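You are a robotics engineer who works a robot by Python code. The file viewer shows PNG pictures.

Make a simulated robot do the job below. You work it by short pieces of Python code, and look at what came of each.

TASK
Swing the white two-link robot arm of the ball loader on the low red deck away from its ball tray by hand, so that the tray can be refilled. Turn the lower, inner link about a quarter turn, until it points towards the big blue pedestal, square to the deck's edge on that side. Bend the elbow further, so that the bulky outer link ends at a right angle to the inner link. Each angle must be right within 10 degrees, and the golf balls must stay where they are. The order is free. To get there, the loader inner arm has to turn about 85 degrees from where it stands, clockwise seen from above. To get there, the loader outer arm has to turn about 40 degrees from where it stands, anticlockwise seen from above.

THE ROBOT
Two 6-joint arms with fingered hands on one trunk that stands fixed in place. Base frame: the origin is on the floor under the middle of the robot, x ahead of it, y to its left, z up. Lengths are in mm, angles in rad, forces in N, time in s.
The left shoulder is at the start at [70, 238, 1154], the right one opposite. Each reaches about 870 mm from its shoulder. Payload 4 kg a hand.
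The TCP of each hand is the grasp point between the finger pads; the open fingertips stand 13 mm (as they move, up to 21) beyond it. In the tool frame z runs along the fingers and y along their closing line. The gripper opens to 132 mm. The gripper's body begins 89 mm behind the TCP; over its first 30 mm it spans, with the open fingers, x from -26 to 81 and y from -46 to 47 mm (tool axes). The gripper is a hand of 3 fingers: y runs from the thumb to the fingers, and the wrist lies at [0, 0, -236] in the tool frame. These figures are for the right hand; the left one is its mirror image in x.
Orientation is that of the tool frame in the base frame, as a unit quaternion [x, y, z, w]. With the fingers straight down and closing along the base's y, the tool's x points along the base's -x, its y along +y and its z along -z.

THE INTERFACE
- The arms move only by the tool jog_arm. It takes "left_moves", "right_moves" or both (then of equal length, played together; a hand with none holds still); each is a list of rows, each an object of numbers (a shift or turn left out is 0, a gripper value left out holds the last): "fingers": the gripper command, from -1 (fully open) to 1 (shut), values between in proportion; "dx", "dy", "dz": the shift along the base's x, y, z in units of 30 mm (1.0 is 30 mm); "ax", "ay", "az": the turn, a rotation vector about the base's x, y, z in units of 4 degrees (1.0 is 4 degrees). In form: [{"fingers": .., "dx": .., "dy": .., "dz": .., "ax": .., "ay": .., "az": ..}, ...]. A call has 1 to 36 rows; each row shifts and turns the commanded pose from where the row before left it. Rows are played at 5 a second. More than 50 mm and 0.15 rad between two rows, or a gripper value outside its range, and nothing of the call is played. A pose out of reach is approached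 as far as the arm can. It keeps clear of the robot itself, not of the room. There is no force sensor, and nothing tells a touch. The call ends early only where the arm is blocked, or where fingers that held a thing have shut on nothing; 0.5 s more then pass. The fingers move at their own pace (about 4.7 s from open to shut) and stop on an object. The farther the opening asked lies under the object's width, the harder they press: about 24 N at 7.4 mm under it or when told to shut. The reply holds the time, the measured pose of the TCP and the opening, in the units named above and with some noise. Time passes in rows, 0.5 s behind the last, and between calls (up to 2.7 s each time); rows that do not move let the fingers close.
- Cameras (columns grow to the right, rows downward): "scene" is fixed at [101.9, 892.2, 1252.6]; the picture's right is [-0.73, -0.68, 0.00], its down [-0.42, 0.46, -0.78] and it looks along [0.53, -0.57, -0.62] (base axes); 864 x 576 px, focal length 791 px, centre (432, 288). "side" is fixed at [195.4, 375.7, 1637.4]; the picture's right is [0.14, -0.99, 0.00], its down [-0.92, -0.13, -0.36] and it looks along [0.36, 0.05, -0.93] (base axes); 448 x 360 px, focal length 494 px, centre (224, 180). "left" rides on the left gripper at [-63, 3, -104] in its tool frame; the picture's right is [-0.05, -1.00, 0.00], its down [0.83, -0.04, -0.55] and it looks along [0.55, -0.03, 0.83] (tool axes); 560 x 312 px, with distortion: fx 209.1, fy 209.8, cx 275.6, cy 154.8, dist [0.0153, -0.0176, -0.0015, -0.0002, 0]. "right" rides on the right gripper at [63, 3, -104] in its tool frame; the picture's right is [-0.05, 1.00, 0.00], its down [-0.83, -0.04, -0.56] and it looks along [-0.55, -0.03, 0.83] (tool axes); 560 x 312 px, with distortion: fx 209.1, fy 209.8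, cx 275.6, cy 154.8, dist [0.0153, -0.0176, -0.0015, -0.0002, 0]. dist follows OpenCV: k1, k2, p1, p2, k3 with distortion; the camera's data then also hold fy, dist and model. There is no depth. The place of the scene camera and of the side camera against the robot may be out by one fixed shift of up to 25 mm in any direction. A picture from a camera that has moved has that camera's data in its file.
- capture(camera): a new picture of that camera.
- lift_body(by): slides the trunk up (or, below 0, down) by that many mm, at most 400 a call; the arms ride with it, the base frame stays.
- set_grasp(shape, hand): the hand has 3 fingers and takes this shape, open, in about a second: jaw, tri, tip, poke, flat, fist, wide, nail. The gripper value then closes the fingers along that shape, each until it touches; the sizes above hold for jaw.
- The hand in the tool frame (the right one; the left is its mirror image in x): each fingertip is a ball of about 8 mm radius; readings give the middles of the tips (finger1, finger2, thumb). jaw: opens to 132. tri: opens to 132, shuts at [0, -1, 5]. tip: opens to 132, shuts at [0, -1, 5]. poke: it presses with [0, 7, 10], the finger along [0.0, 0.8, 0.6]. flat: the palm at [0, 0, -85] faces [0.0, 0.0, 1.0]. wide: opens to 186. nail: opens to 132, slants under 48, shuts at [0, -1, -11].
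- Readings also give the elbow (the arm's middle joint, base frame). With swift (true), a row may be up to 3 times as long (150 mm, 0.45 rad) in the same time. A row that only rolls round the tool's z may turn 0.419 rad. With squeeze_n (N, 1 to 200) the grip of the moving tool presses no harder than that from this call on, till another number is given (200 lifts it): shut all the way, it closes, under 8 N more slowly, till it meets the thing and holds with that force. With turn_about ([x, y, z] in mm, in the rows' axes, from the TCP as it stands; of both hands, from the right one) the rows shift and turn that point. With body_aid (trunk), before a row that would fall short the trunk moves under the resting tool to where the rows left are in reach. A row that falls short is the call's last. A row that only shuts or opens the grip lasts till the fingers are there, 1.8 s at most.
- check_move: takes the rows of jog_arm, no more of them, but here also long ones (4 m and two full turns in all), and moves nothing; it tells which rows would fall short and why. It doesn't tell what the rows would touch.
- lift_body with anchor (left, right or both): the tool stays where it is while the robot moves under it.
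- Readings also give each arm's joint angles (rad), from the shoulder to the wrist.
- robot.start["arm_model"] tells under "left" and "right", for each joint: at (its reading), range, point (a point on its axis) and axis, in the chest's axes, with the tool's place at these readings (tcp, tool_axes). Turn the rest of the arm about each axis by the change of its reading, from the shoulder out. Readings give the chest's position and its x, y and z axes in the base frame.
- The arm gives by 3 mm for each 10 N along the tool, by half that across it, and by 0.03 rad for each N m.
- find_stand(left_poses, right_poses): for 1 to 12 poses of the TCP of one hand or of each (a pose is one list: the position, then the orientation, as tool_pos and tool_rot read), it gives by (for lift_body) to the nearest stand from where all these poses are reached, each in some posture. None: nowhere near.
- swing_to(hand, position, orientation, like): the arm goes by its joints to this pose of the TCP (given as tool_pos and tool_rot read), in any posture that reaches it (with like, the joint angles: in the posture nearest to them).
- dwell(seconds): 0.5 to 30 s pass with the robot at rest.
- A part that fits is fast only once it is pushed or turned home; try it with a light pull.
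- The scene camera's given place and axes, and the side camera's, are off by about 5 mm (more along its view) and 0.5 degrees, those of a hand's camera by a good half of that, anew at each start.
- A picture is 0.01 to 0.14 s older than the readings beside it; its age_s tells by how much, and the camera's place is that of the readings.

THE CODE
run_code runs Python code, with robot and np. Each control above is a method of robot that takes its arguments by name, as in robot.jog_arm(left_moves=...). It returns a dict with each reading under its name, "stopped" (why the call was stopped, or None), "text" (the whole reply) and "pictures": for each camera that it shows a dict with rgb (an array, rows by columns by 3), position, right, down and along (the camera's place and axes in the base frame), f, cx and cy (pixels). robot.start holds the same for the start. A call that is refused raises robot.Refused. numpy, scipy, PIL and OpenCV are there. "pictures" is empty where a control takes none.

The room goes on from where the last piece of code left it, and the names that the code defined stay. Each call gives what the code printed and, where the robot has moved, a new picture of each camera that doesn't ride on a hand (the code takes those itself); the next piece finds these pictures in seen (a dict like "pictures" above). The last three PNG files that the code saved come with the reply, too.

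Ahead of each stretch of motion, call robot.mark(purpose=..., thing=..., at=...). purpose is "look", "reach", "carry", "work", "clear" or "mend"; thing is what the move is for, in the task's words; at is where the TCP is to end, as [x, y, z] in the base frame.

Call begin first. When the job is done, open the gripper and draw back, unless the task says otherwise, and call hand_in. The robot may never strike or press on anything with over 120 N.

Request:
begin()

```text
The code runs in /workdir/runs/start0.
clock: 0.0
left_tool_pos: [374.2, 416.3, 833.0]
left_tool_rot: [-0.001, 1.0, 0.0, -0.001]
left_grip_width: 132.1
left_shape: jaw
left_fingertips: [[-11.1, 73.1, 4.7], [12.3, 74.8, 5.3], [-0.5, -75.0, 4.0]]
left_joint angles: [-0.23, 1.501, 0.0, 2.128, 1.388, -1.412, 2.135]
left_elbow: [91.1, 556.9, 1124.1]
right_tool_pos: [312.2, -325.5, 772.4]
right_tool_rot: [-0.001, 1.0, 0.0, -0.001]
right_grip_width: 131.8
right_shape: jaw
right_fingertips: [[12.1, 74.3, 5.0], [-11.9, 74.3, 5.2], [-0.4, -74.6, 3.5]]
right_joint angles: [-0.269, 0.867, 0.0, 2.368, 0.866, -1.834, -0.97]
right_elbow: [45.0, -483.0, 945.7]
trunk travel left (down, up): [-600.0, 340.0]
chest position: [-0.2, 0.7, 1153.1]
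chest axes: [[1.0, 0.0, -0.0013], [0.0, 1.0, -0.0003], [0.0013, 0.0003, 1.0]]
at 0 s; pictures: scene, side
```

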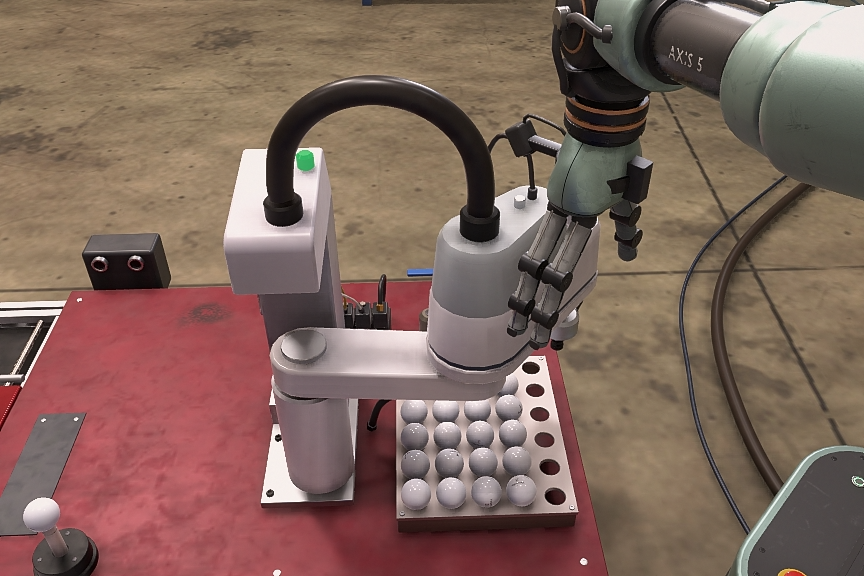

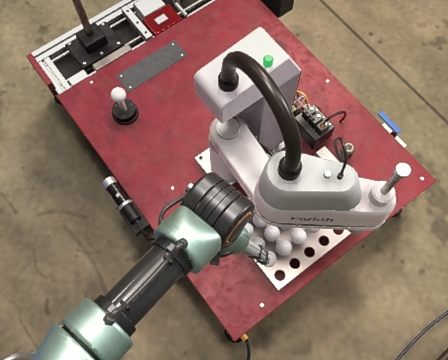

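```python
from PIL import Image
import cv2, json
print(robot.start.keys())
for k,v in robot.start['pictures'].items():
    print(k,{a:(b if a!='rgb' else b.shape) for a,b in v.items()})
print(json.dumps(robot.start['arm_model'],default=lambda o:o.tolist()))
P0=robot.start['pictures']
def save(p,name,s=2,crop=None):
    im=Image.fromarray(p['rgb'] if isinstance(p,dict) else p)
    if crop: im=im.crop(crop)
    im=im.resize((int(im.width*s),int(im.height*s)),Image.LANCZOS); im.save(name)
save(P0['side'],'side.png',3)
r=robot.capture(camera='left'); L0=r['pictures']['left']; save(L0,'left.png',2.5)
r=robot.capture(camera='right'); R0=r['pictures']['right']; save(R0,'right.png',2.5)
print({a:(b if a!='rgb' else b.shape) for a,b in L0.items()})
```

```text
dict_keys(['stopped', 'text', 'clock', 'left_tool_pos', 'left_tool_rot', 'left_grip_width', 'left_shape', 'left_fingertips', 'left_joint angles', 'left_elbow', 'right_tool_pos', 'right_tool_rot', 'right_grip_width', 'right_shape', 'right_fingertips', 'right_joint angles', 'right_elbow', 'trunk travel left (down, up)', 'chest position', 'chest axes', 'pictures', 'arm_model'])
scene {'position': array([ 101.9,  892.2, 1252.6]), 'right': array([-0.7342, -0.6789,  0.    ]), 'down': array([-0.4241,  0.4586, -0.7809]), 'along': array([ 0.5302, -0.5734, -0.6246]), 'f': 791.3, 'cx': 432.0, 'cy': 288.0, 'age_s': 0.075, 'rgb': (576, 864, 3)}
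right {'position': array([ 250.3, -323.3,  876.9]), 'right': array([ 5.020e-02,  9.988e-01, -6.000e-04]), 'down': array([ 0.8317, -0.0414,  0.5536]), 'along': array([ 0.5529, -0.0283, -0.8328]), 'f': 209.1, 'cx': 275.6, 'cy': 154.8, 'fy': 209.8, 'dist': array([ 0.0153, -0.0176, -0.0015, -0.0002,  0.    ]), 'model': 'radial', 'age_s': 0.044, 'rgb': (312, 560, 3)}
left {'position': array([436. , 420.2, 937. ]), 'right': array([ 0.0516, -0.9987, -0.    ]), 'down': array([-0.8303, -0.043 ,  0.5557]), 'along': array([-0.555 , -0.0286, -0.8314]), 'f': 209.1, 'cx': 275.6, 'cy': 154.8, 'fy': 209.8, 'dist': array([ 0.0153, -0.0176, -0.0015, -0.0002,  0.    ]), 'model': 'radial', 'age_s': 0.042, 'rgb': (312, 560, 3)}
side {'position': array([ 195.4,  375.7, 1637.4]), 'right': array([ 0.1407, -0.9901,  0.    ]), 'down': array([-0.923 , -0.1312, -0.3617]), 'along': array([ 0.3581,  0.0509, -0.9323]), 'f': 494.5, 'cx': 224.0, 'cy': 180.0, 'age_s': 0.086, 'rgb': (360, 448, 3)}
{"left": {"at": [-0.23126, 1.50081, 0.0, 2.12808, 1.38806, -1.41197, 2.13401], "range": [[-1.15192, 2.96706], [-0.40143, 2.56563], [0.0, 0.0], [0.03491, 2.51327], [-2.86234, 2.86234], [-2.00713, 2.00713], [-3.00197, 3.00197]], "point": [[68.5, 167.5, 0.6], [68.5, 237.3, 0.6], [66.9, 333.2, -5.9], [92.5, 557.0, -27.9], [191.8, 529.1, -49.2], [370.8, 416.0, -83.0], [370.9, 416.0, -138.0]], "axis": [[0.0, -1.0, -0.0003], [0.9737, 0.0001, -0.2279], [0.0, 0.0, 0.0], [-0.2273, -0.0696, -0.9713], [-0.8348, 0.5275, 0.1576], [-0.5344, -0.8452, -0.0015], [-0.0013, -0.0009, 1.0]], "slides": [false, false, false, false, false, false, false], "tcp": [371.1, 416.2, -319.3], "tool_axes": [[-1.0, 0.0006, -0.0013], [0.0006, 1.0, 0.0009], [0.0013, 0.0009, -1.0]]}, "right": {"at": [-0.26861, 0.86725, 0.0, 2.36806, 0.86551, -1.83504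, -0.9711], "range": [[-1.15192, 2.96706], [-0.40143, 2.56563], [0.0, 0.0], [0.03491, 2.51327], [-2.86234, 2.86234], [-2.00713, 2.00713], [-3.00197, 3.00197]], "point": [[68.5, -168.3, 0.5], [68.5, -238.1, 0.4], [52.0, -311.4, -59.6], [42.5, -482.4, -207.5], [140.0, -443.3, -199.8], [310.8, -326.3, -143.6], [310.8, -326.3, -198.6]], "axis": [[0.0, -1.0, -0.0003], [-0.9645, -0.0001, 0.2642], [0.0, 0.0, 0.0], [0.2015, -0.6471, 0.7353], [0.7961, 0.5455, 0.2619], [0.5651, -0.825, 0.0006], [0.001, -0.0001, -1.0]], "slides": [false, false, false, false, false, false, false], "tcp": [311.0, -326.3, -379.9], "tool_axes": [[-1.0, -0.0008, -0.001], [-0.0008, 1.0, -0.0001], [0.001, -0.0001, -1.0]]}}
{'position': array([436. , 420.2, 937. ]), 'right': array([ 0.0516, -0.9987, -0.    ]), 'down': array([-0.8303, -0.043 ,  0.5557]), 'along': array([-0.555 , -0.0286, -0.8314]), 'f': 209.1, 'cx': 275.6, 'cy': 154.8, 'fy': 209.8, 'dist': array([ 0.0153, -0.0176, -0.0015, -0.0002,  0.    ]), 'model': 'radial', 'age_s': 0.042, 'rgb': (312, 560, 3)}
at 0 s; pictures: side.png, left.png, right.png
```

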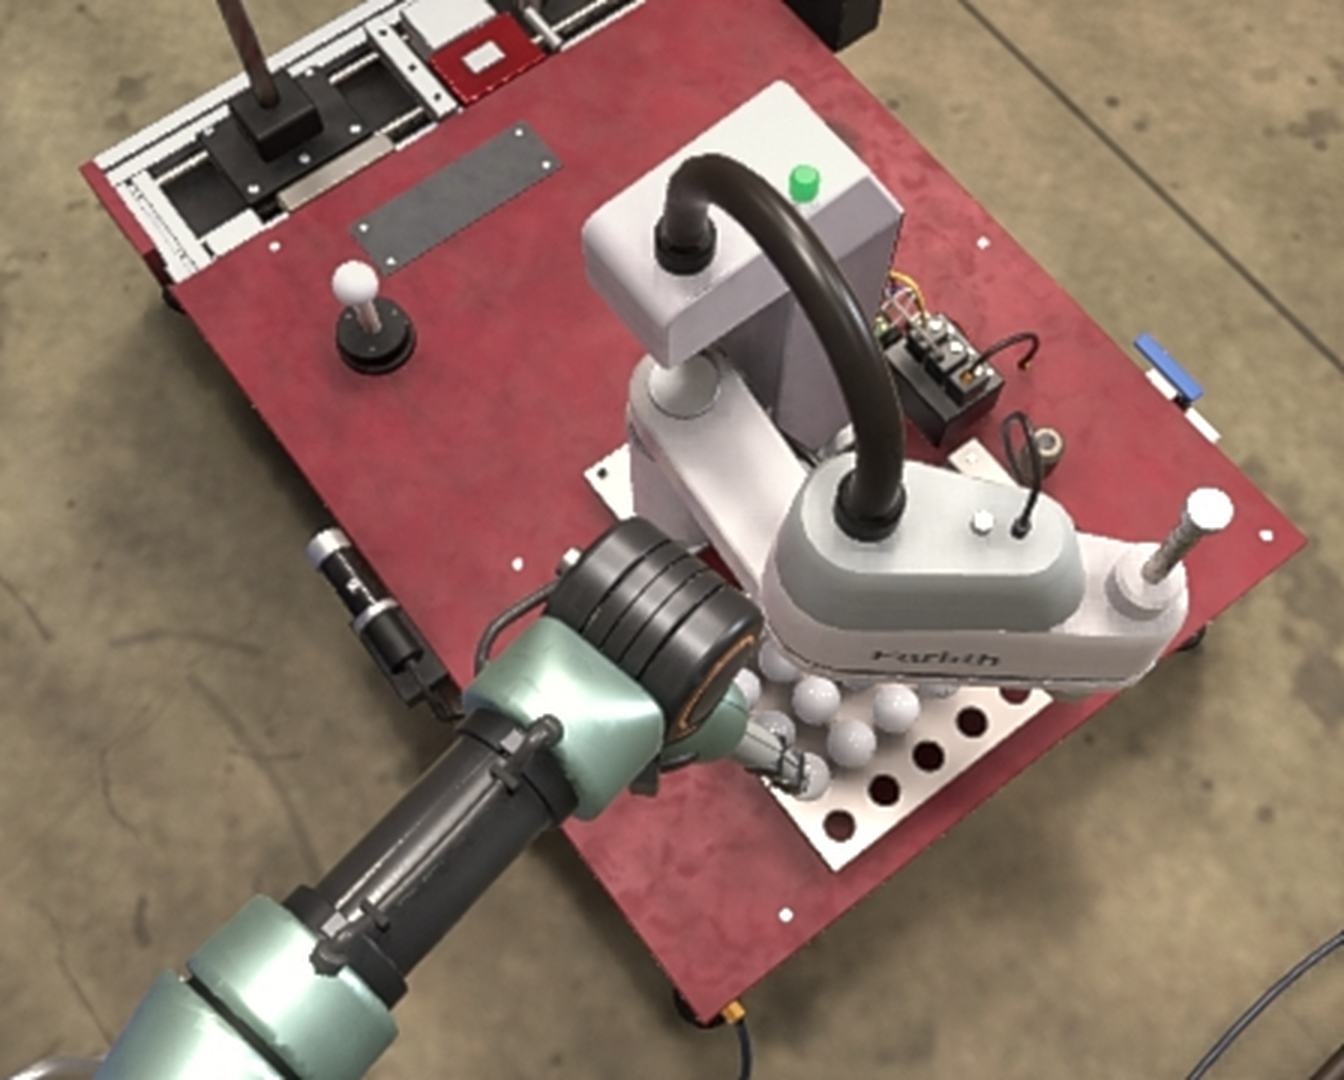

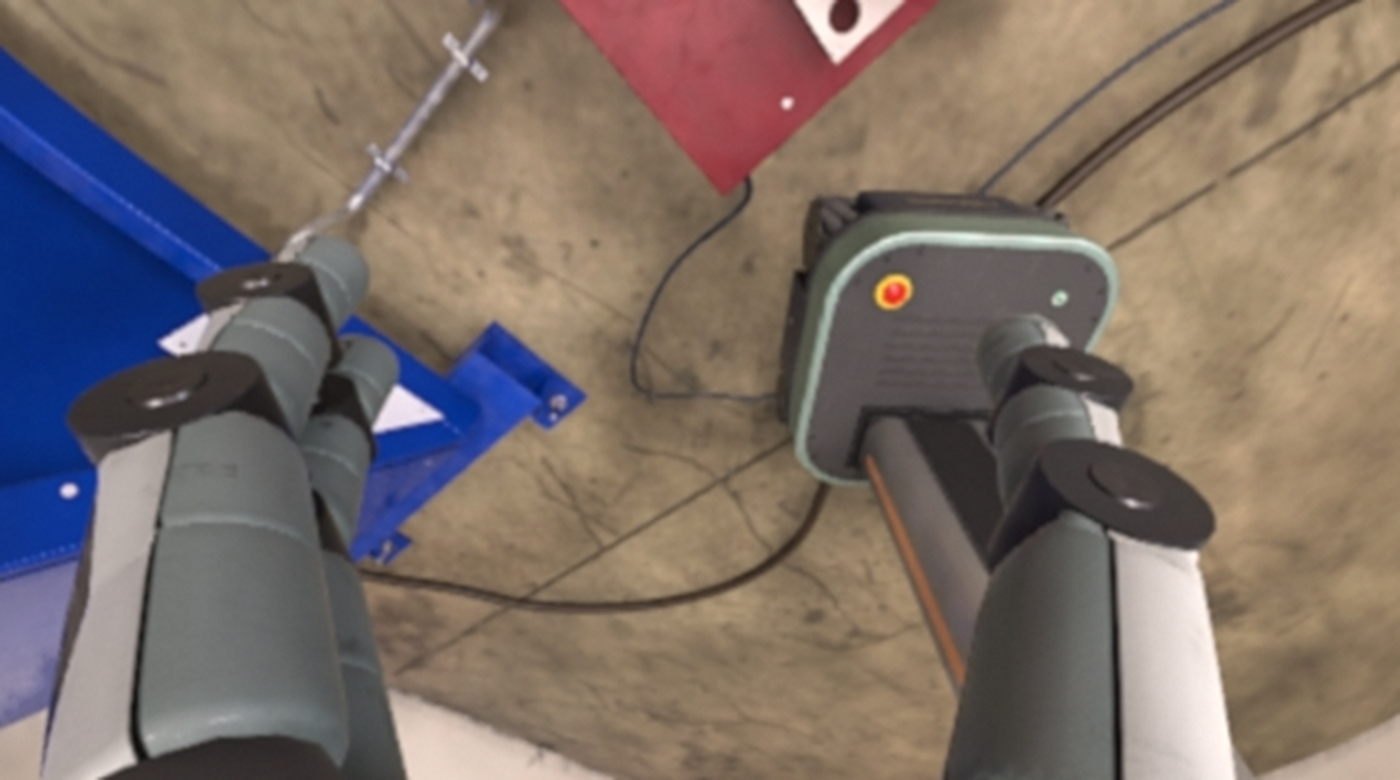

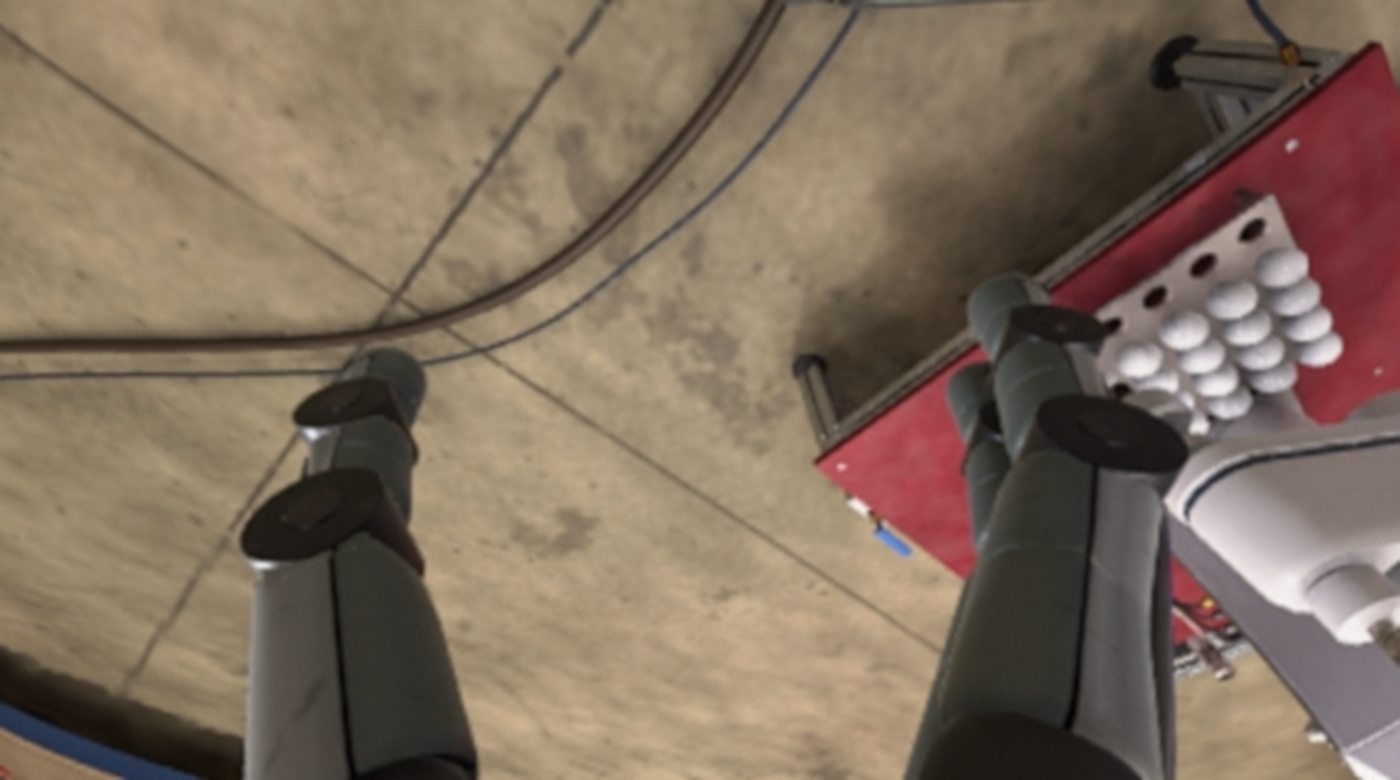

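```python
from PIL import ImageDraw
def grid(p,name,crop,s,step=20,pts=None):
    im=Image.fromarray(p['rgb']).crop(crop); im=im.resize((int(im.width*s),int(im.height*s)),Image.BICUBIC)
    d=ImageDraw.Draw(im)
    for x in range((crop[0]//step+1)*step,crop[2],step):
        X=(x-crop[0]+.5)*s; d.line([(X,0),(X,8)],fill=(255,255,0)); d.text((X+2,8),str(x),fill=(255,255,0))
        for y in range((crop[1]//step+1)*step,crop[3],step):
            Y=(y-crop[1]+.5)*s; d.ellipse([X-1,Y-1,X+1,Y+1],fill=(0,255,255))
    for y in range((crop[1]//step+1)*step,crop[3],step):
        Y=(y-crop[1]+.5)*s; d.line([(0,Y),(8,Y)],fill=(255,255,0)); d.text((10,Y-5),str(y),fill=(255,255,0))
    if pts is not None:
        for u,v in pts:
            X=(u-crop[0]+.5)*s;Y=(v-crop[1]+.5)*s; d.ellipse([X-1.5,Y-1.5,X+1.5,Y+1.5],fill=(0,255,0))
    im.save(name)
grid(P0['scene'],'a.png',(200,60,660,400),3)
grid(P0['scene'],'b.png',(220,280,640,576),3.3)
grid(P0['side'],'c.png',(180,10,448,260),5)
```

```text
at 0 s; pictures: a.png, b.png, c.png
```

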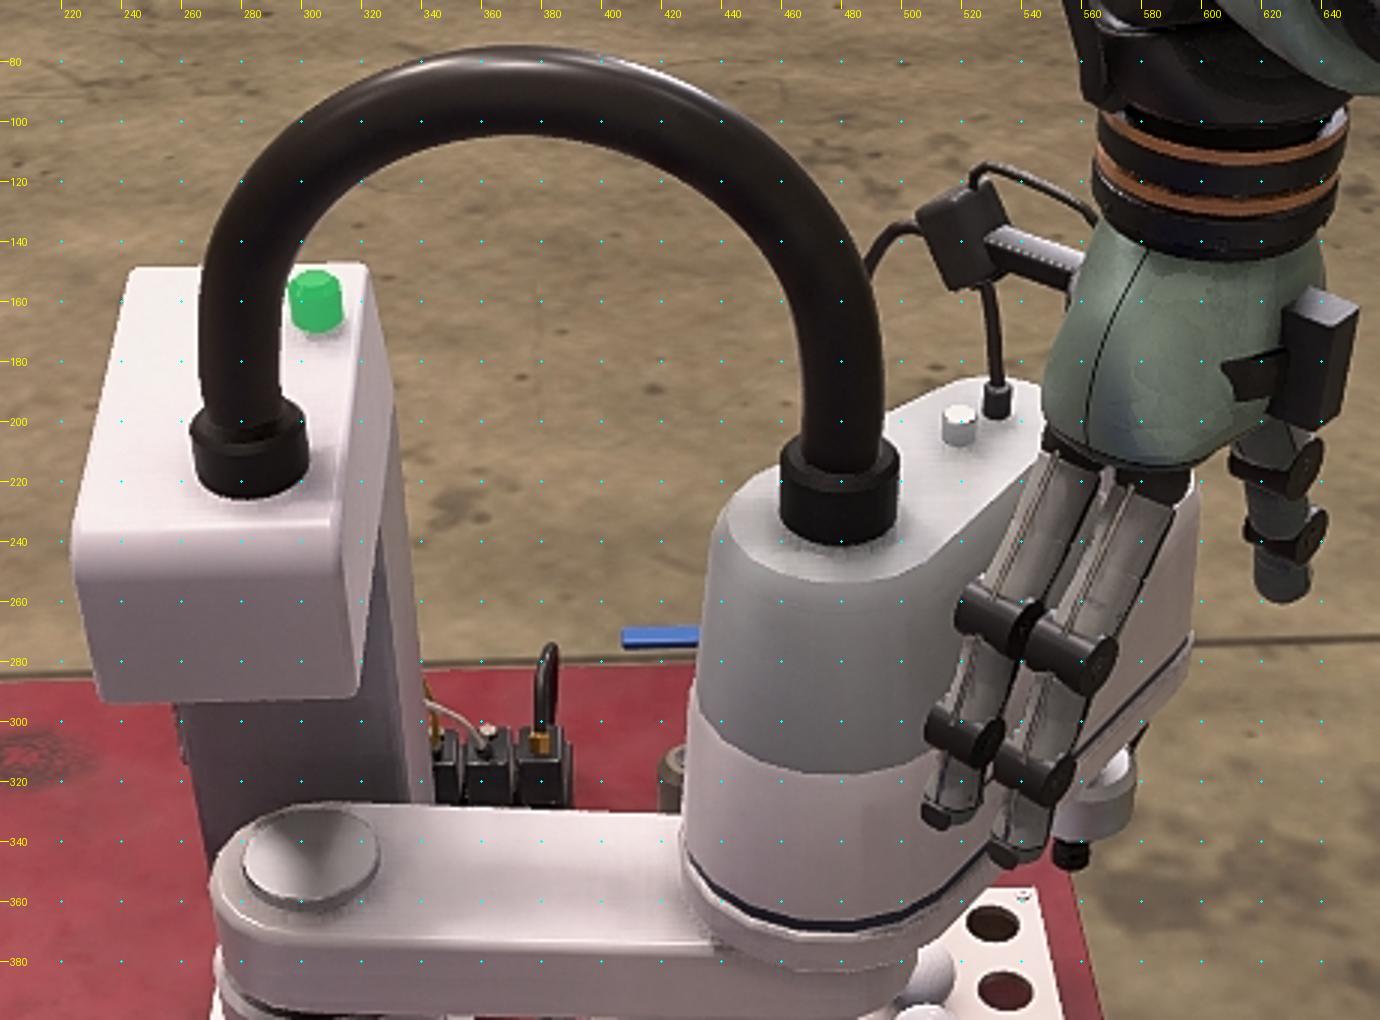

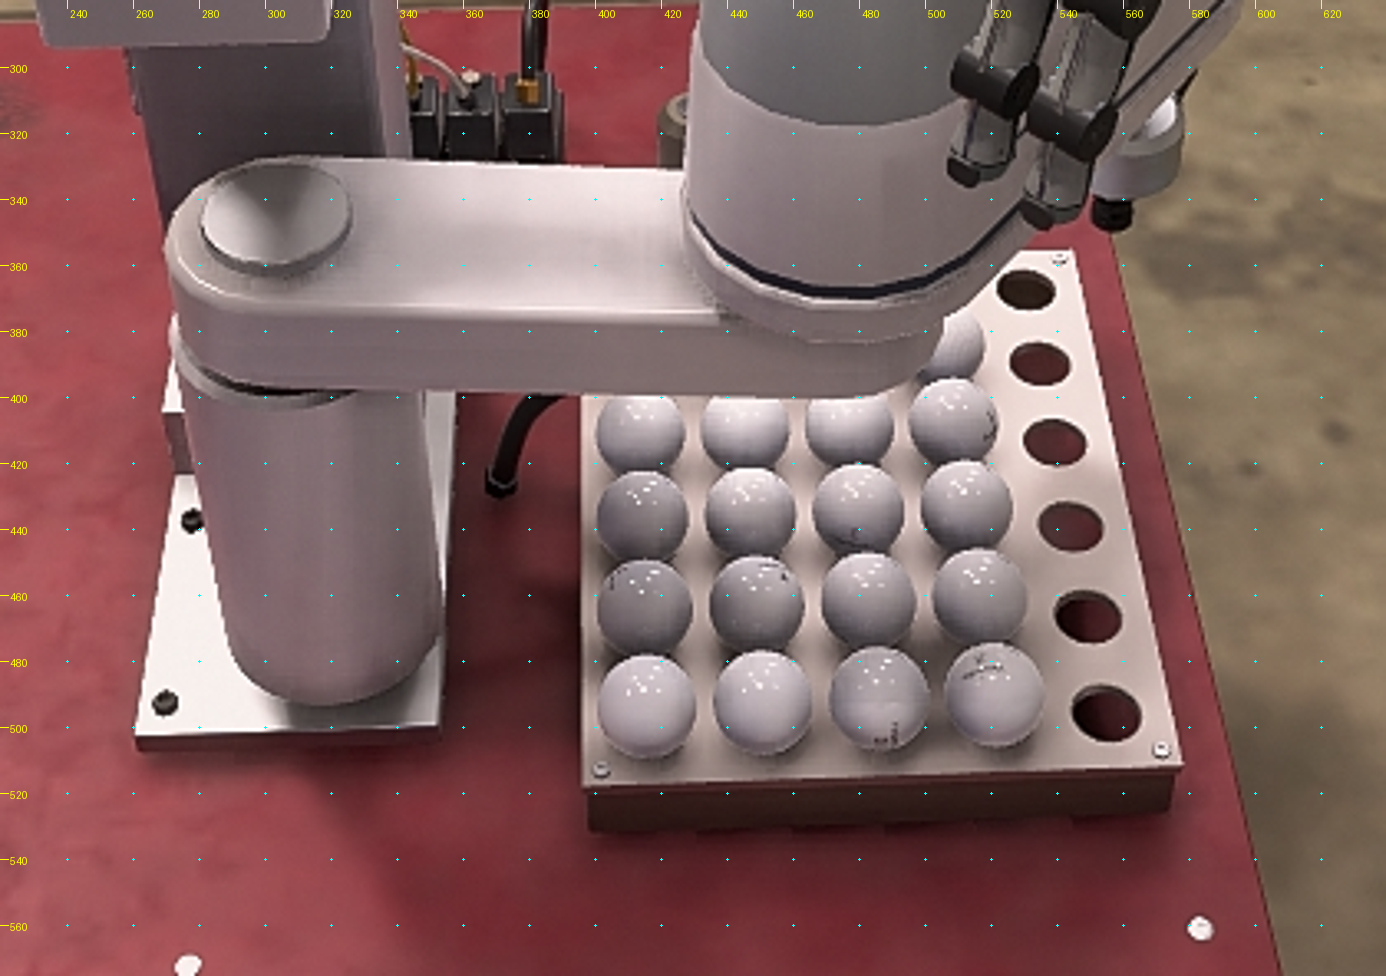

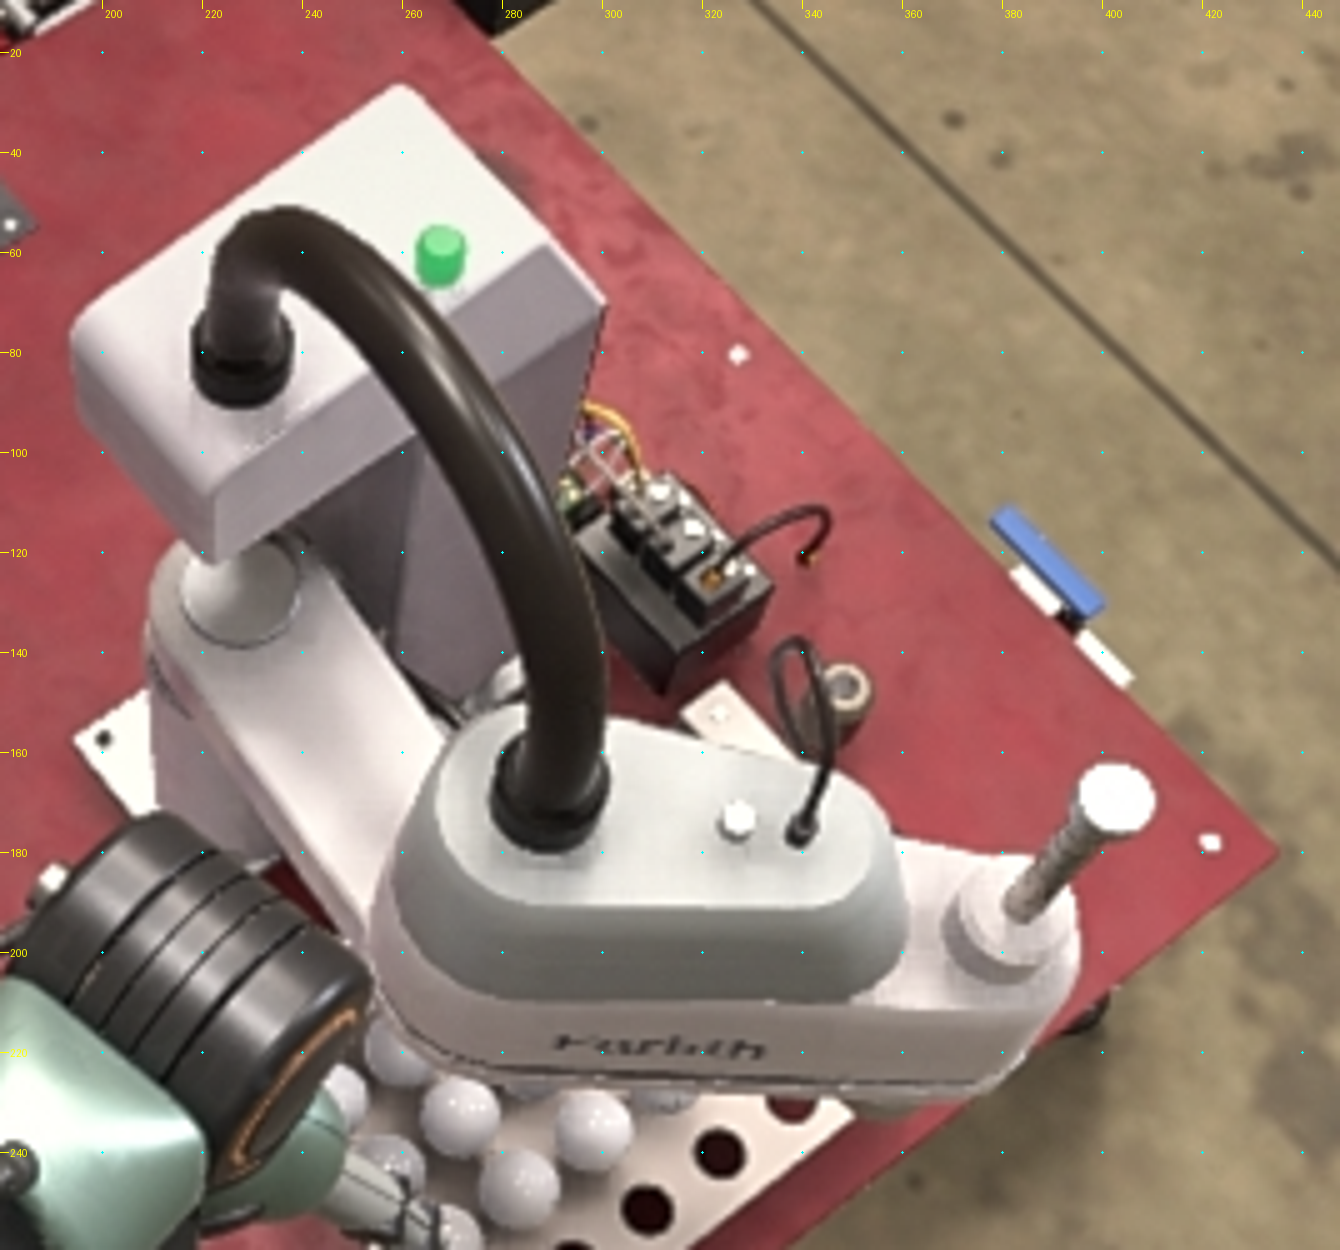

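```python
np.set_printoptions(precision=1,suppress=True,linewidth=160)
def ray(p,u,v):
    if 'dist' in p:
        K=np.array([[p['f'],0,p['cx']],[0,p['fy'],p['cy']],[0,0,1]])
        x,y=cv2.undistortPoints(np.array([[[u,v]]],float),K,np.array(p['dist']))[0,0]
    else: x=(u-p['cx'])/p['f']; y=(v-p['cy'])/p['f']
    d=x*np.array(p['right'])+y*np.array(p['down'])+np.array(p['along']); return np.array(p['position'],float),d/np.linalg.norm(d)
def proj(p,X):
    X=np.atleast_2d(np.array(X,float))-np.array(p['position'])
    c=np.stack([X@p['right'],X@p['down'],X@p['along']],1)
    if 'dist' in p:
        K=np.array([[p['f'],0,p['cx']],[0,p['fy'],p['cy']],[0,0,1]])
        return cv2.projectPoints(c,np.zeros(3),np.zeros(3),K,np.array(p['dist']))[0][:,0]
    return np.stack([p['cx']+p['f']*c[:,0]/c[:,2],p['cy']+p['f']*c[:,1]/c[:,2]],1)
def tri(*obs):
    A=np.zeros((3,3));b=np.zeros(3);rs=[]
    for p,u,v in obs:
        o,d=ray(p,u,v);M=np.eye(3)-np.outer(d,d);A+=M;b+=M@o;rs.append((M,o))
    X=np.linalg.solve(A,b);return X,np.array([np.linalg.norm(M@(X-o)) for M,o in rs])
def onz(p,u,v,z):
    o,d=ray(p,u,v);return o+d*(z-o[2])/d[2]
S=P0['scene'];D=P0['side']
F={'cap':[(S,303,344),(D,228,127)],
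'green top':[(S,304.5,154),(D,267.7,58)],
'button top':[(S,519,198),(D,327.3,173)],
'cable socket':[(S,532,189),(D,340,175.5)],
'hose1 top':[(S,282,201),(D,228,78)],
'hose2 top':[(S,479.5,215),(D,290,166)],
'screw A':[(S,583.3,561),(D,261.6,304.6),(L0,314.3,41),(R0,516,57.7)],
'screw B':[(S,276.5,572.3),(D,172,187.6)],
'tray corner':[(S,578,511),(D,278,290),(L0,334,25.5),(R0,508.5,77.5)],
'hole1':[(S,554.6,495.6),(D,279.4,274.7),(L0,337,5),(R0,500.5,91.5)],
'plate screw':[(S,269.6,492.4),(D,200,157.3)],
'tee ball':[(S,41,514),(D,117.8,94)],
'deck corner near':[(D,234,341.5),(L0,289.5,77.5),(R0,550.5,17)],
'deck corner right':[(D,435.5,180),(R0,326,184.5)],
'screw C':[(D,421.5,178),(R0,336,186.3)],
'collar top':[(D,383,191.5),(R0,548,246)],
}
for k,o in F.items(): print(k,*tri(*o))
print()
for k in ['screw A','tray corner','hole1']:
    print(k,tri(*F[k][:2]),tri(*F[k][2:]))
```

```text
cap [753.  443.8 543.1] [3.5 3.5]
green top [801.6 369.7 777.8] [3.5 3.5]
button top [578.8 226.1 743. ] [3. 3.]
cable socket [576.9 202.  745.1] [2.2 2.2]
hose1 top [751.1 445.5 766.5] [2.3 2.3]
hose2 top [578.6 300.5 754.5] [2.7 2.7]
screw A [372.7 304.5 283.9] [7.5 5.5 9.3 3.3]
screw B [669.7 596.1 275.2] [3.8 3.8]
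tray corner [412.  267.9 322.9] [7.6 4.6 9.  2.7]
hole1 [452.1 268.1 320.4] [ 7.9  5.  10.7  4.5]
plate screw [768.4 527.6 295.1] [4.1 4.1]
tee ball [893.8 784.7 387.7] [3.7 3.7]
deck corner near [273.7 365.7 277.8] [5.6 6.6 4.2]
deck corner right [ 798.2 -162.2  280. ] [6.6 6.6]
screw C [ 801.3 -123.1  283.2] [2.4 2.4]
collar top [578.2 104.2 689.3] [2.1 2.1]

screw A (array([372.1, 298.3, 277.1]), array([4.5, 4.5])) (array([375.2, 311. , 279.3]), array([4.1, 4.1]))
tray corner (array([410.8, 262.1, 316.9]), array([4., 4.])) (array([415.4, 273.6, 319.6]), array([3.8, 3.8]))
hole1 (array([451.2, 262.1, 315.4]), array([4.4, 4.4])) (array([455.5, 274.7, 315.8]), array([5.7, 5.7]))
at 0 s; pictures: none, as the robot has not moved
```

```python
def avg(cam,n=6):
    ps=[robot.capture(camera=cam)['pictures'][cam] for _ in range(n)]
    p=dict(ps[-1]); p['rgb']=np.mean([q['rgb'].astype(float) for q in ps],0).round().astype(np.uint8)
    for k in ['position','right','down','along']: p[k]=np.mean([q[k] for q in ps],0)
    return p
S=avg('scene',3);D=avg('side',3);R0=avg('right',3)
grid(R0,'a.png',(400,0,560,312),4.5,step=10)
grid(D,'b.png',(320,120,440,245),9,step=10)
from scipy.spatial.transform import Rotation as Rot
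st=robot.start
Rl=Rot.from_quat(st['left_tool_rot']); tips=Rl.apply(st['left_fingertips'])+st['left_tool_pos']
print(tips,proj(S,tips),proj(D,tips))
grid(S,'c.png',(490,220,660,370),7,step=10,pts=proj(S,tips))
```

```text
[[385.1 489.4 828.3]
 [361.7 491.1 827.7]
 [374.8 341.3 829. ]] [[512.2 320.5]
 [533.9 335. ]
 [621.4 247. ]] [[172.7 241.3]
 [169.2 254.9]
 [259.9 259.5]]
at 0 s; pictures: a.png, b.png, c.png
```

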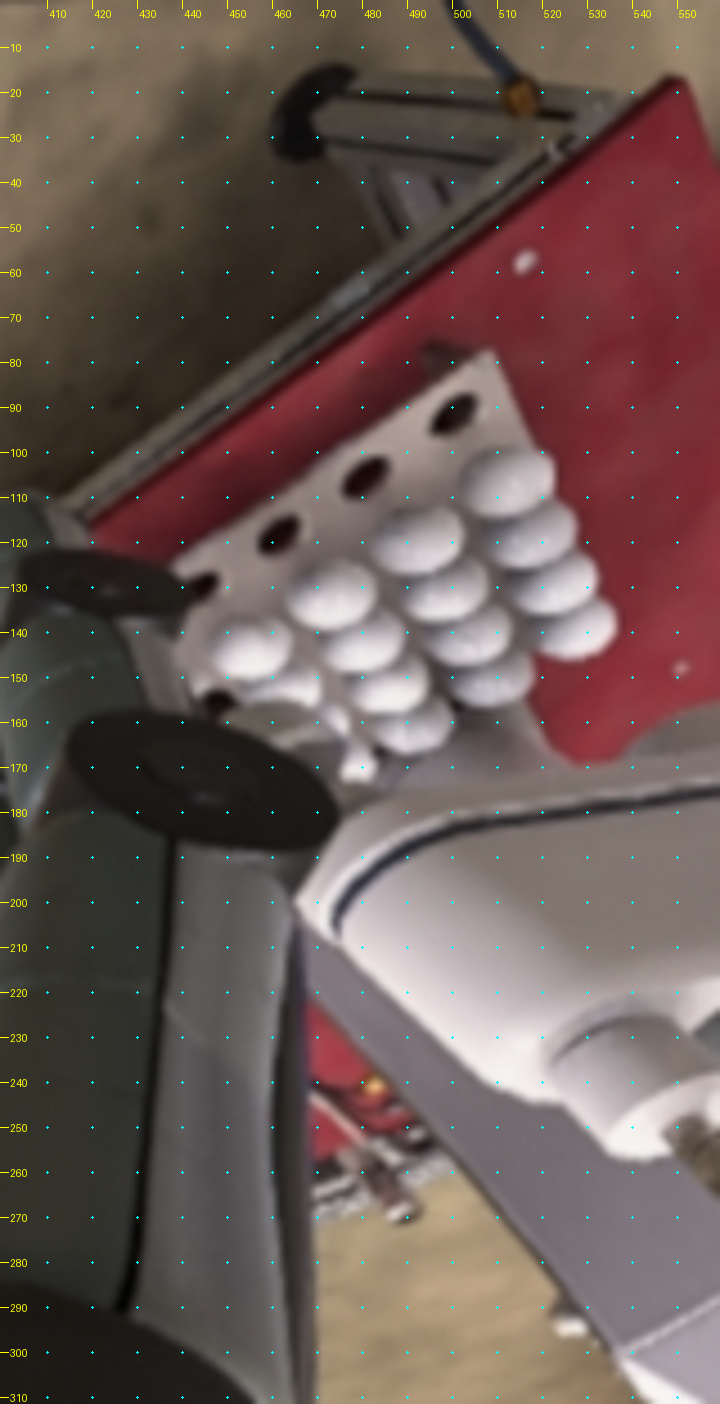

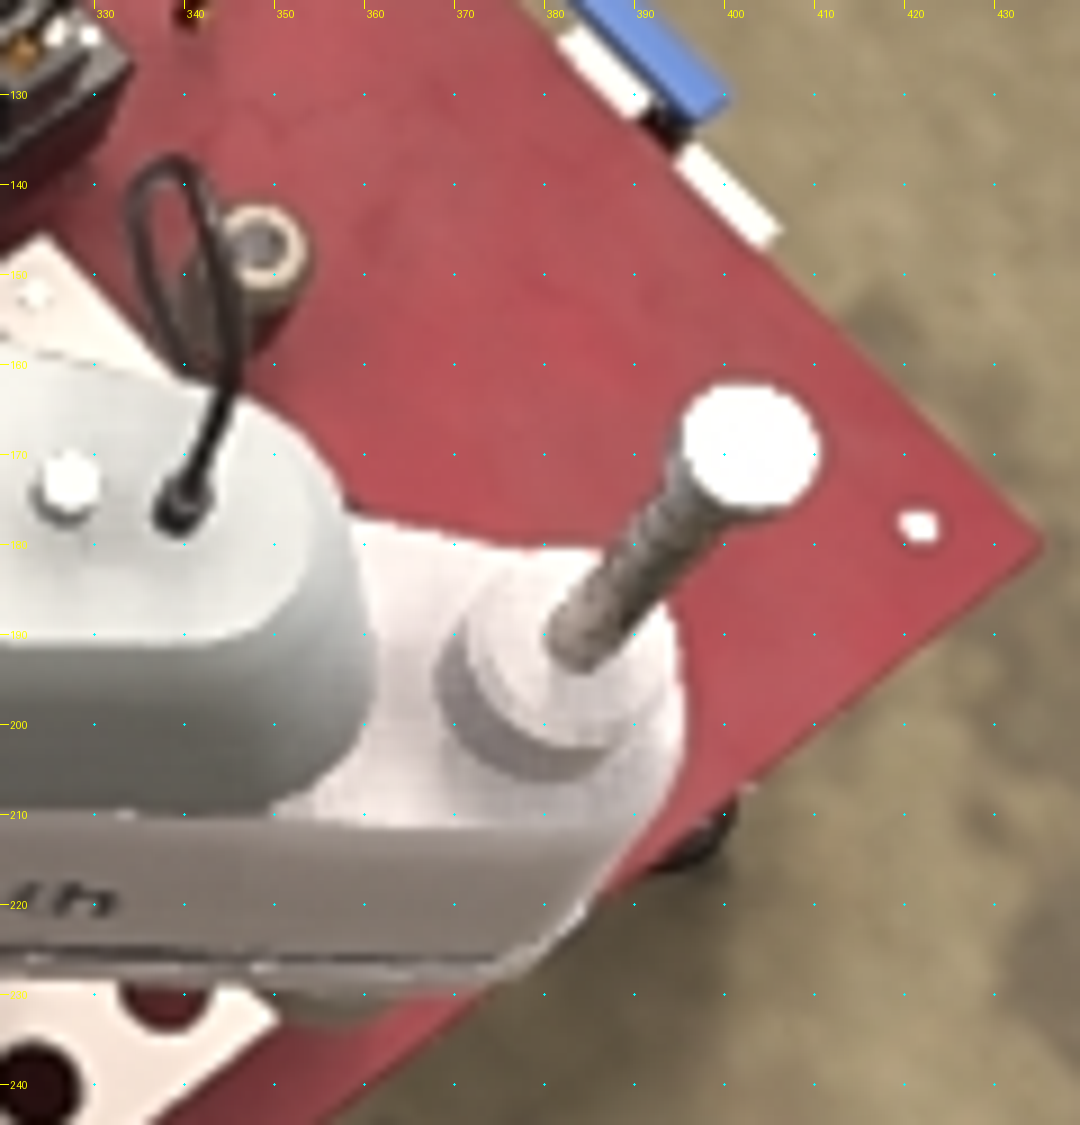

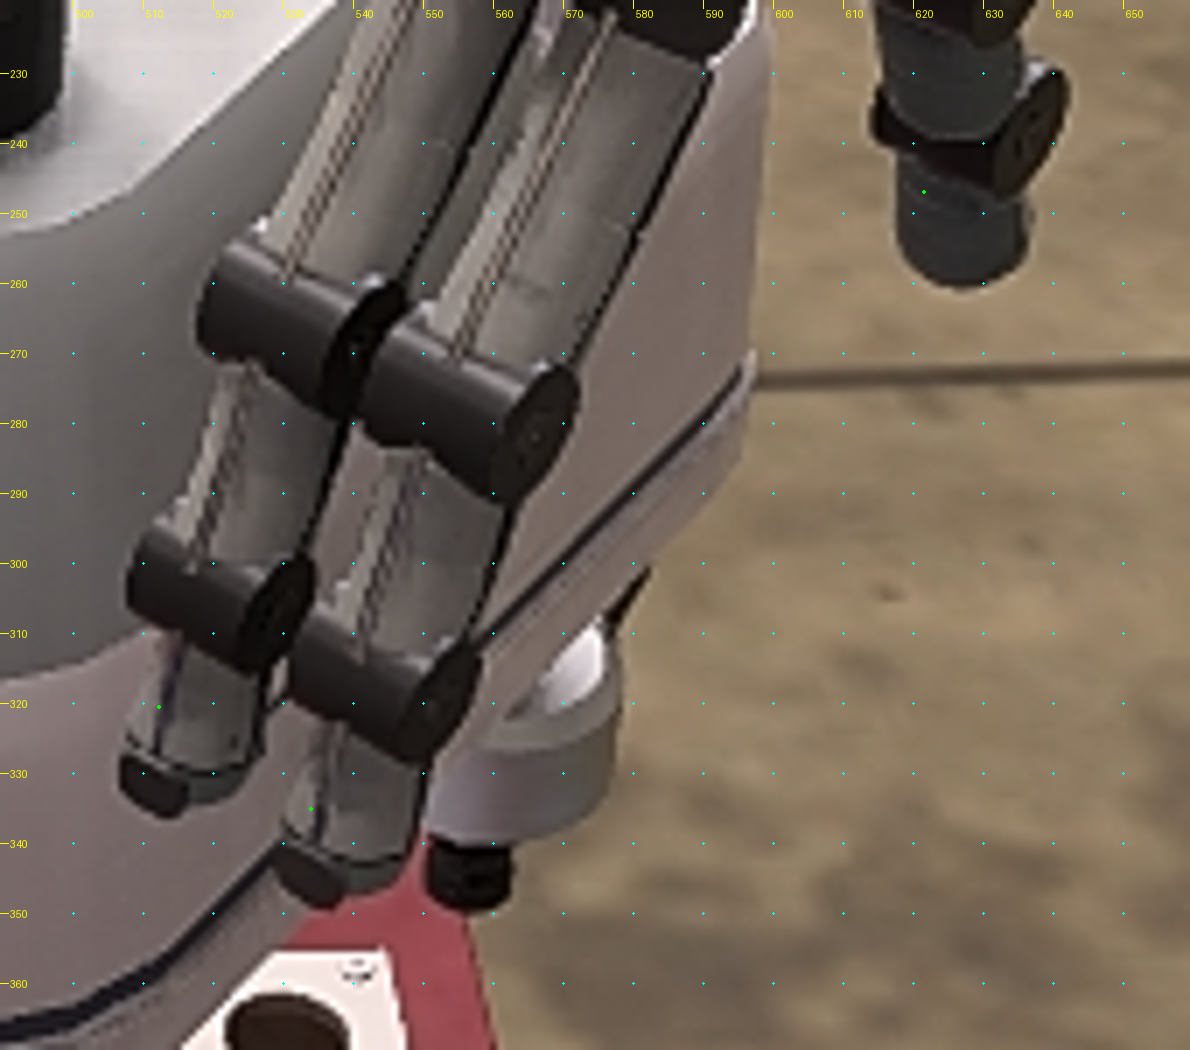

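```python
from scipy.optimize import least_squares
cams={'S':S,'D':D,'L':L0,'R':R0}
OBS={'cap':[('S',303,344),('D',228,127)],
'green':[('S',304.5,154),('D',267.7,58)],
'button':[('S',519,198),('D',327.4,172.8)],
'sock':[('S',532,189),('D',340.3,174.7)],
'hose1':[('S',282,201),('D',228,78)],
'hose2':[('S',479.5,215),('D',290,166)],
'A':[('S',583.3,561),('D',261.6,304.6),('L',314.3,41),('R',516.2,57.6)],
'B':[('S',276.5,572.3),('D',172,187.6),('R',550.8,148)],
'tc':[('S',578,511),('D',278,290),('L',334,25.5),('R',508.5,77)],
'h1':[('S',554.6,495.6),('D',279.4,274.7),('L',337,5),('R',500.3,91.5)],
'h2':[('S',549.3,466.3),('D',294.4,263),('R',480.8,105.5)],
'h3':[('S',544,439),('D',309,251.5),('R',461.4,118.3)],
'h4':[('S',539.3,413.5),('D',323.4,240.2)],
'ps':[('S',269.6,492.4),('D',200,157.3)],
'tee':[('S',41,514),('D',117.8,94)],
'dn':[('D',234,341.5),('L',289.5,77.5),('R',551,16.5)],
'dr':[('D',435.5,180),('R',326.5,184.5)],
'C':[('D',421.6,178),('R',336,186.3)],
'collar':[('D',384,191),('R',551,250.5)],
}
KN=[(tips[0],'S',517.3,324.5),(tips[1],'S',539.5,338),(tips[2],'S',627,251.5)]
def adj(p,dt,dr):
    q=dict(p);R=Rot.from_rotvec(dr);q['position']=np.array(p['position'])+dt
    for k in['right','down','along']:q[k]=R.apply(np.array(p[k]))
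    return q
names=list(OBS)
X0=np.array([tri(*[(cams[c],u,v) for c,u,v in OBS[k]])[0] for k in names])
def mk(x):
    sh=x[:3];C={}
    for i,c in enumerate('SDLR'):
        C[c]=adj(cams[c],x[3+6*i:6+6*i]+(sh if c in'SD' else 0),x[6+6*i:9+6*i])
    return C
def res(x):
    C=mk(x);X=dict(zip(names,x[27:].reshape(-1,3)));r=list(x[:3]/14)
    for i,c in enumerate('SDLR'):
        k=1 if c in 'SD' else .6
        r+=list(x[3+6*i:6+6*i]/(4*k))+list(x[6+6*i:9+6*i]/(.007*k))
    for k in names:
        for c,u,v in OBS[k]: r+=list((proj(C[c],X[k])[0]-[u,v])/.7)
    for P,c,u,v in KN: r+=list((proj(C[c],P)[0]-[u,v])/1.5)
    for k in['B','C']: r.append((X[k][2]-X['A'][2])/1)
    for k in['dn','dr']: r.append((X[k][2]-X['A'][2]+1)/2)
    for k in['h2','h3','h4','tc']: r.append((X[k][2]-X['h1'][2])/1)
    r+=list((X['cap'][:2]-X['hose1'][:2])/1.5)
    return np.array(r)
sol=least_squares(res,np.r_[np.zeros(27),X0.ravel()],x_scale='jac')
xc=sol.x;C=mk(xc);X=dict(zip(names,xc[27:].reshape(-1,3)))
print(sol.cost,xc[:3]);
for i,c in enumerate('SDLR'):print(c,xc[3+6*i:6+6*i],np.degrees(xc[6+6*i:9+6*i]).round(2).tolist())
for k in names:print(k,X[k])
ang=lambda v:np.degrees(np.arctan2(v[1],v[0]))
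J1=(X['cap'][:2]+X['hose1'][:2])/2;J2=X['hose2'][:2];Q=X['collar'][:2]
print('L1',np.linalg.norm(J2-J1),ang(J2-J1),'L2',np.linalg.norm(Q-J2),ang(Q-J2),'deck',ang(X['A']-X['C']),ang(X['B']-X['A']))
def zon(p,u,v,xy):
    o,d=ray(p,u,v);t=((xy-o[:2])@d[:2])/(d[:2]@d[:2]);return o+t*d
print('cap top',zon(C['D'],403,169,Q),'collar base',zon(C['D'],379.3,195.5,Q),'cup',zon(C['S'],556,346,Q))
for nm,(u,v) in {'edge near':(370,210.5),'edge far':(378,180.3),'tip':(395.5,197),'cover':(361,195)}.items(): print(nm,onz(C['D'],u,v,668))
print('cover top tip',onz(C['D'],354,177,735))
print('cable top',tri((C['D'],339,138.5),(C['S'],505,135)))
for u,v in[(234,159),(198,129),(163,217),(0,19)]:print('ped',onz(C['L'],u,v,0))
```

```text
10.912263740546067 [0.4 0.5 6.4]
S [-1.4  0.6  0.2] [0.32, -0.27, 0.27]
D [ 1.4 -0.6  0.4] [0.27, 0.17, -0.12]
L [-2.8 -1.8  0.3] [-0.21, 0.31, -0.06]
R [0.8 0.1 0.1] [-0.16, -0.24, -0.06]
cap [755.1 449.8 548. ]
green [804.6 373.7 781.8]
button [581.6 229.9 746.1]
sock [580.8 205.2 747.8]
hose1 [754.7 449.8 770.7]
hose2 [581.  304.6 758.3]
A [373.7 305.8 282. ]
B [670.9 604.  282.1]
tc [413.1 268.8 320.4]
h1 [453.4 269.2 319.9]
h2 [489.8 232.1 319.9]
h3 [527.  195.1 319.7]
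h4 [563.7 158.6 319.9]
ps [771.3 534.8 299.4]
tee [897.3 792.1 392.6]
dn [271.9 365.7 279.7]
dr [ 799.7 -161.   280.9]
C [ 803.1 -122.3  282. ]
collar [580.2 104.8 695.8]
L1 226.55364671935297 -140.14318696583157 L2 199.79300217961995 -90.21827737231163 deck 135.09202098065882 45.09656271936209
cap top [580.3 105.  811. ] collar base [580.8 105.6 663.6] cup [580.9 105.3 418.2]
edge near [543.5 124.9 668. ]
edge far [612.9 110.5 668. ]
tip [580.3  73.4 668. ]
cover [574.9 144.7 668. ]
cover top tip [584.9 175.7 735. ]
cable top (array([618.3, 223.1, 817.1]), array([4.4, 4.4]))
ped [-238.7  609.5    0. ]
ped [-64.6 777.    0. ]
ped [-740.9 1114.9    0. ]
ped [ 386.6 1499.6    0. ]
at 0 s; pictures: none, as the robot has not moved
```

```python
J1=np.array([754.5,449.6]);L1=225.5;L2=200.
u=lambda a:np.array([np.cos(np.radians(a)),np.sin(np.radians(a))])
def fk(a1,a2): return J1+L1*u(a1)+L2*u(a1+a2)
def ik(q):
    d=np.array(q[:2])-J1;c=(d@d-L1**2-L2**2)/(2*L1*L2);a2=np.arccos(c)
    a1=np.degrees(np.arctan2(d[1],d[0])-np.arctan2(L2*np.sin(a2),L1+L2*c))
    return (a1-360 if a1>0 else a1),np.degrees(a2)
print(ik(Q))
def rows(poses,fing=None):
    out=[]
    for i in range(1,len(poses)):
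        d=np.array(poses[i],float)-np.array(poses[i-1],float)
        r={'dx':float(d[0]/30),'dy':float(d[1]/30),'dz':float(d[2]/30),'az':float(d[3]/4)}
        if fing is not None:r['fingers']=float(fing[i-1] if np.ndim(fing) else fing)
        out.append(r)
    return out
p0=np.r_[st['left_tool_pos'],0]
W=[p0,[*Q,850,-90],[*Q,755,-90]]+[[*fk(a,50),755,a+50] for a in np.linspace(-140,-225,7)[1:]]+[[*fk(-225,a),755,a-225] for a in (70,90)]+[[*fk(-225,90),860,-135]]
r=robot.check_move(left_moves=rows(W));print(r['text']);print(r.keys())
# own arm model
AM=st['arm_model']['left']
def afk(q):
    pts=np.array(AM['point'],float);ax=np.array(AM['axis'],float);tcp=np.array(AM['tcp'],float);T=np.array(AM['tool_axes'],float)
    for i in range(7):
        if i==2:continue
        R=Rot.from_rotvec(ax[i]/np.linalg.norm(ax[i])*(q[i]-AM['at'][i]));o=pts[i].copy()
        pts[i+1:]=R.apply(pts[i+1:]-o)+o if i<6 else pts[i+1:]
        if i<6: ax[i+1:]=R.apply(ax[i+1:])
        tcp=R.apply(tcp-o)+o;T=R.apply(T)
    c=np.array(st['chest position']);return pts+c,tcp+c,T
def aik(w,q0):
    Tt=Rot.from_euler('z',w[3],degrees=True).apply(np.diag([-1.,1,-1]))
    def f(q):
        _,t,T=afk(q);return np.r_[t-w[:3],200*(T-Tt).ravel(),q[2]]
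    return least_squares(f,q0).x
q=np.array(AM['at'])
for w in W:
    q=aik(np.array(w,float),q);print(np.array(w),np.round(q,2).tolist(),afk(q)[0][3])
```

```text
(np.float64(-140.05783843833865), np.float64(49.6546435253415))
left hand would fall short: row 1, 2, 3, 4, 5 (row 1: joint 2 at its end (1 is at the shoulder); short by 285.0 mm and 1.187 rad; another posture of the arm reaches the last pose; with body_aid the robot looks for a place from which the rows are in reach)
left fingertips at the last pose, as now bent (base frame): [[496.0, 407.0, 856.0], [513.0, 424.0, 856.0], [399.0, 521.0, 857.0]]
dict_keys(['stopped', 'text', 'left hand would fall short', 'left fingertips at the last pose, as now bent (base frame)', 'pictures'])
[374.2 416.3 833.    0. ] [-0.15, 1.36, -0.0, 2.12, 1.31, -1.55, 2.1] [  87.9  551.3 1082.7]
[580.2 104.8 850.  -90. ] [0.74, -0.32, 0.0, 1.35, -0.28, -2.11, 0.08] [295.8 135.9 950.1]
[580.2 104.8 755.  -90. ] [0.63, -0.3, 0.0, 1.23, -0.25, -1.88, 0.1] [273.  143.8 923.9]
[ 502.6  157.4  755.  -104.2] [0.37, -0.26, 0.0, 1.67, -0.27, -2.04, -0.28] [207.7 156.9 875.2]
[ 438.7  228.   755.  -118.3] [0.19, -0.04, -0.0, 1.96, -0.05, -2.15, -0.51] [157.7 224.1 844.8]
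[ 394.1  312.   755.  -132.5] [0.04, 0.4, 0.0, 2.09, 0.46, -2.08, -0.52] [110.2 362.6 859.9]
[ 371.4  404.4  755.  -146.7] [-0.15, 0.96, 0.0, 2.05, 0.96, -1.7, -0.6] [ 70.6 501.5 968.9]
[ 372.   499.5  755.  -160.8] [-0.37, 1.41, -0.0, 1.84, 1.32, -1.26, -0.95] [  77.9  554.5 1095.9]
[ 395.8  591.6  755.  -175. ] [-0.1, 1.22, 0.0, 1.49, 1.23, -1.44, -1.56] [  87.3  538.9 1040.9]
[ 413.8  524.5  755.  -155. ] [-0.01, 1.06, -0.0, 1.64, 1.06, -1.6, -1.07] [ 97.  517.9 997.5]
[ 453.6  467.6  755.  -135. ] [0.19, 0.78, -0.0, 1.64, 0.79, -1.82, -0.73] [141.8 462.7 935.2]
[ 453.6  467.6  860.  -135. ] [0.33, 0.91, 0.0, 1.76, 0.97, -2.01, -0.62] [161.  490.3 976.7]
at 0 s; pictures: scene, side
```

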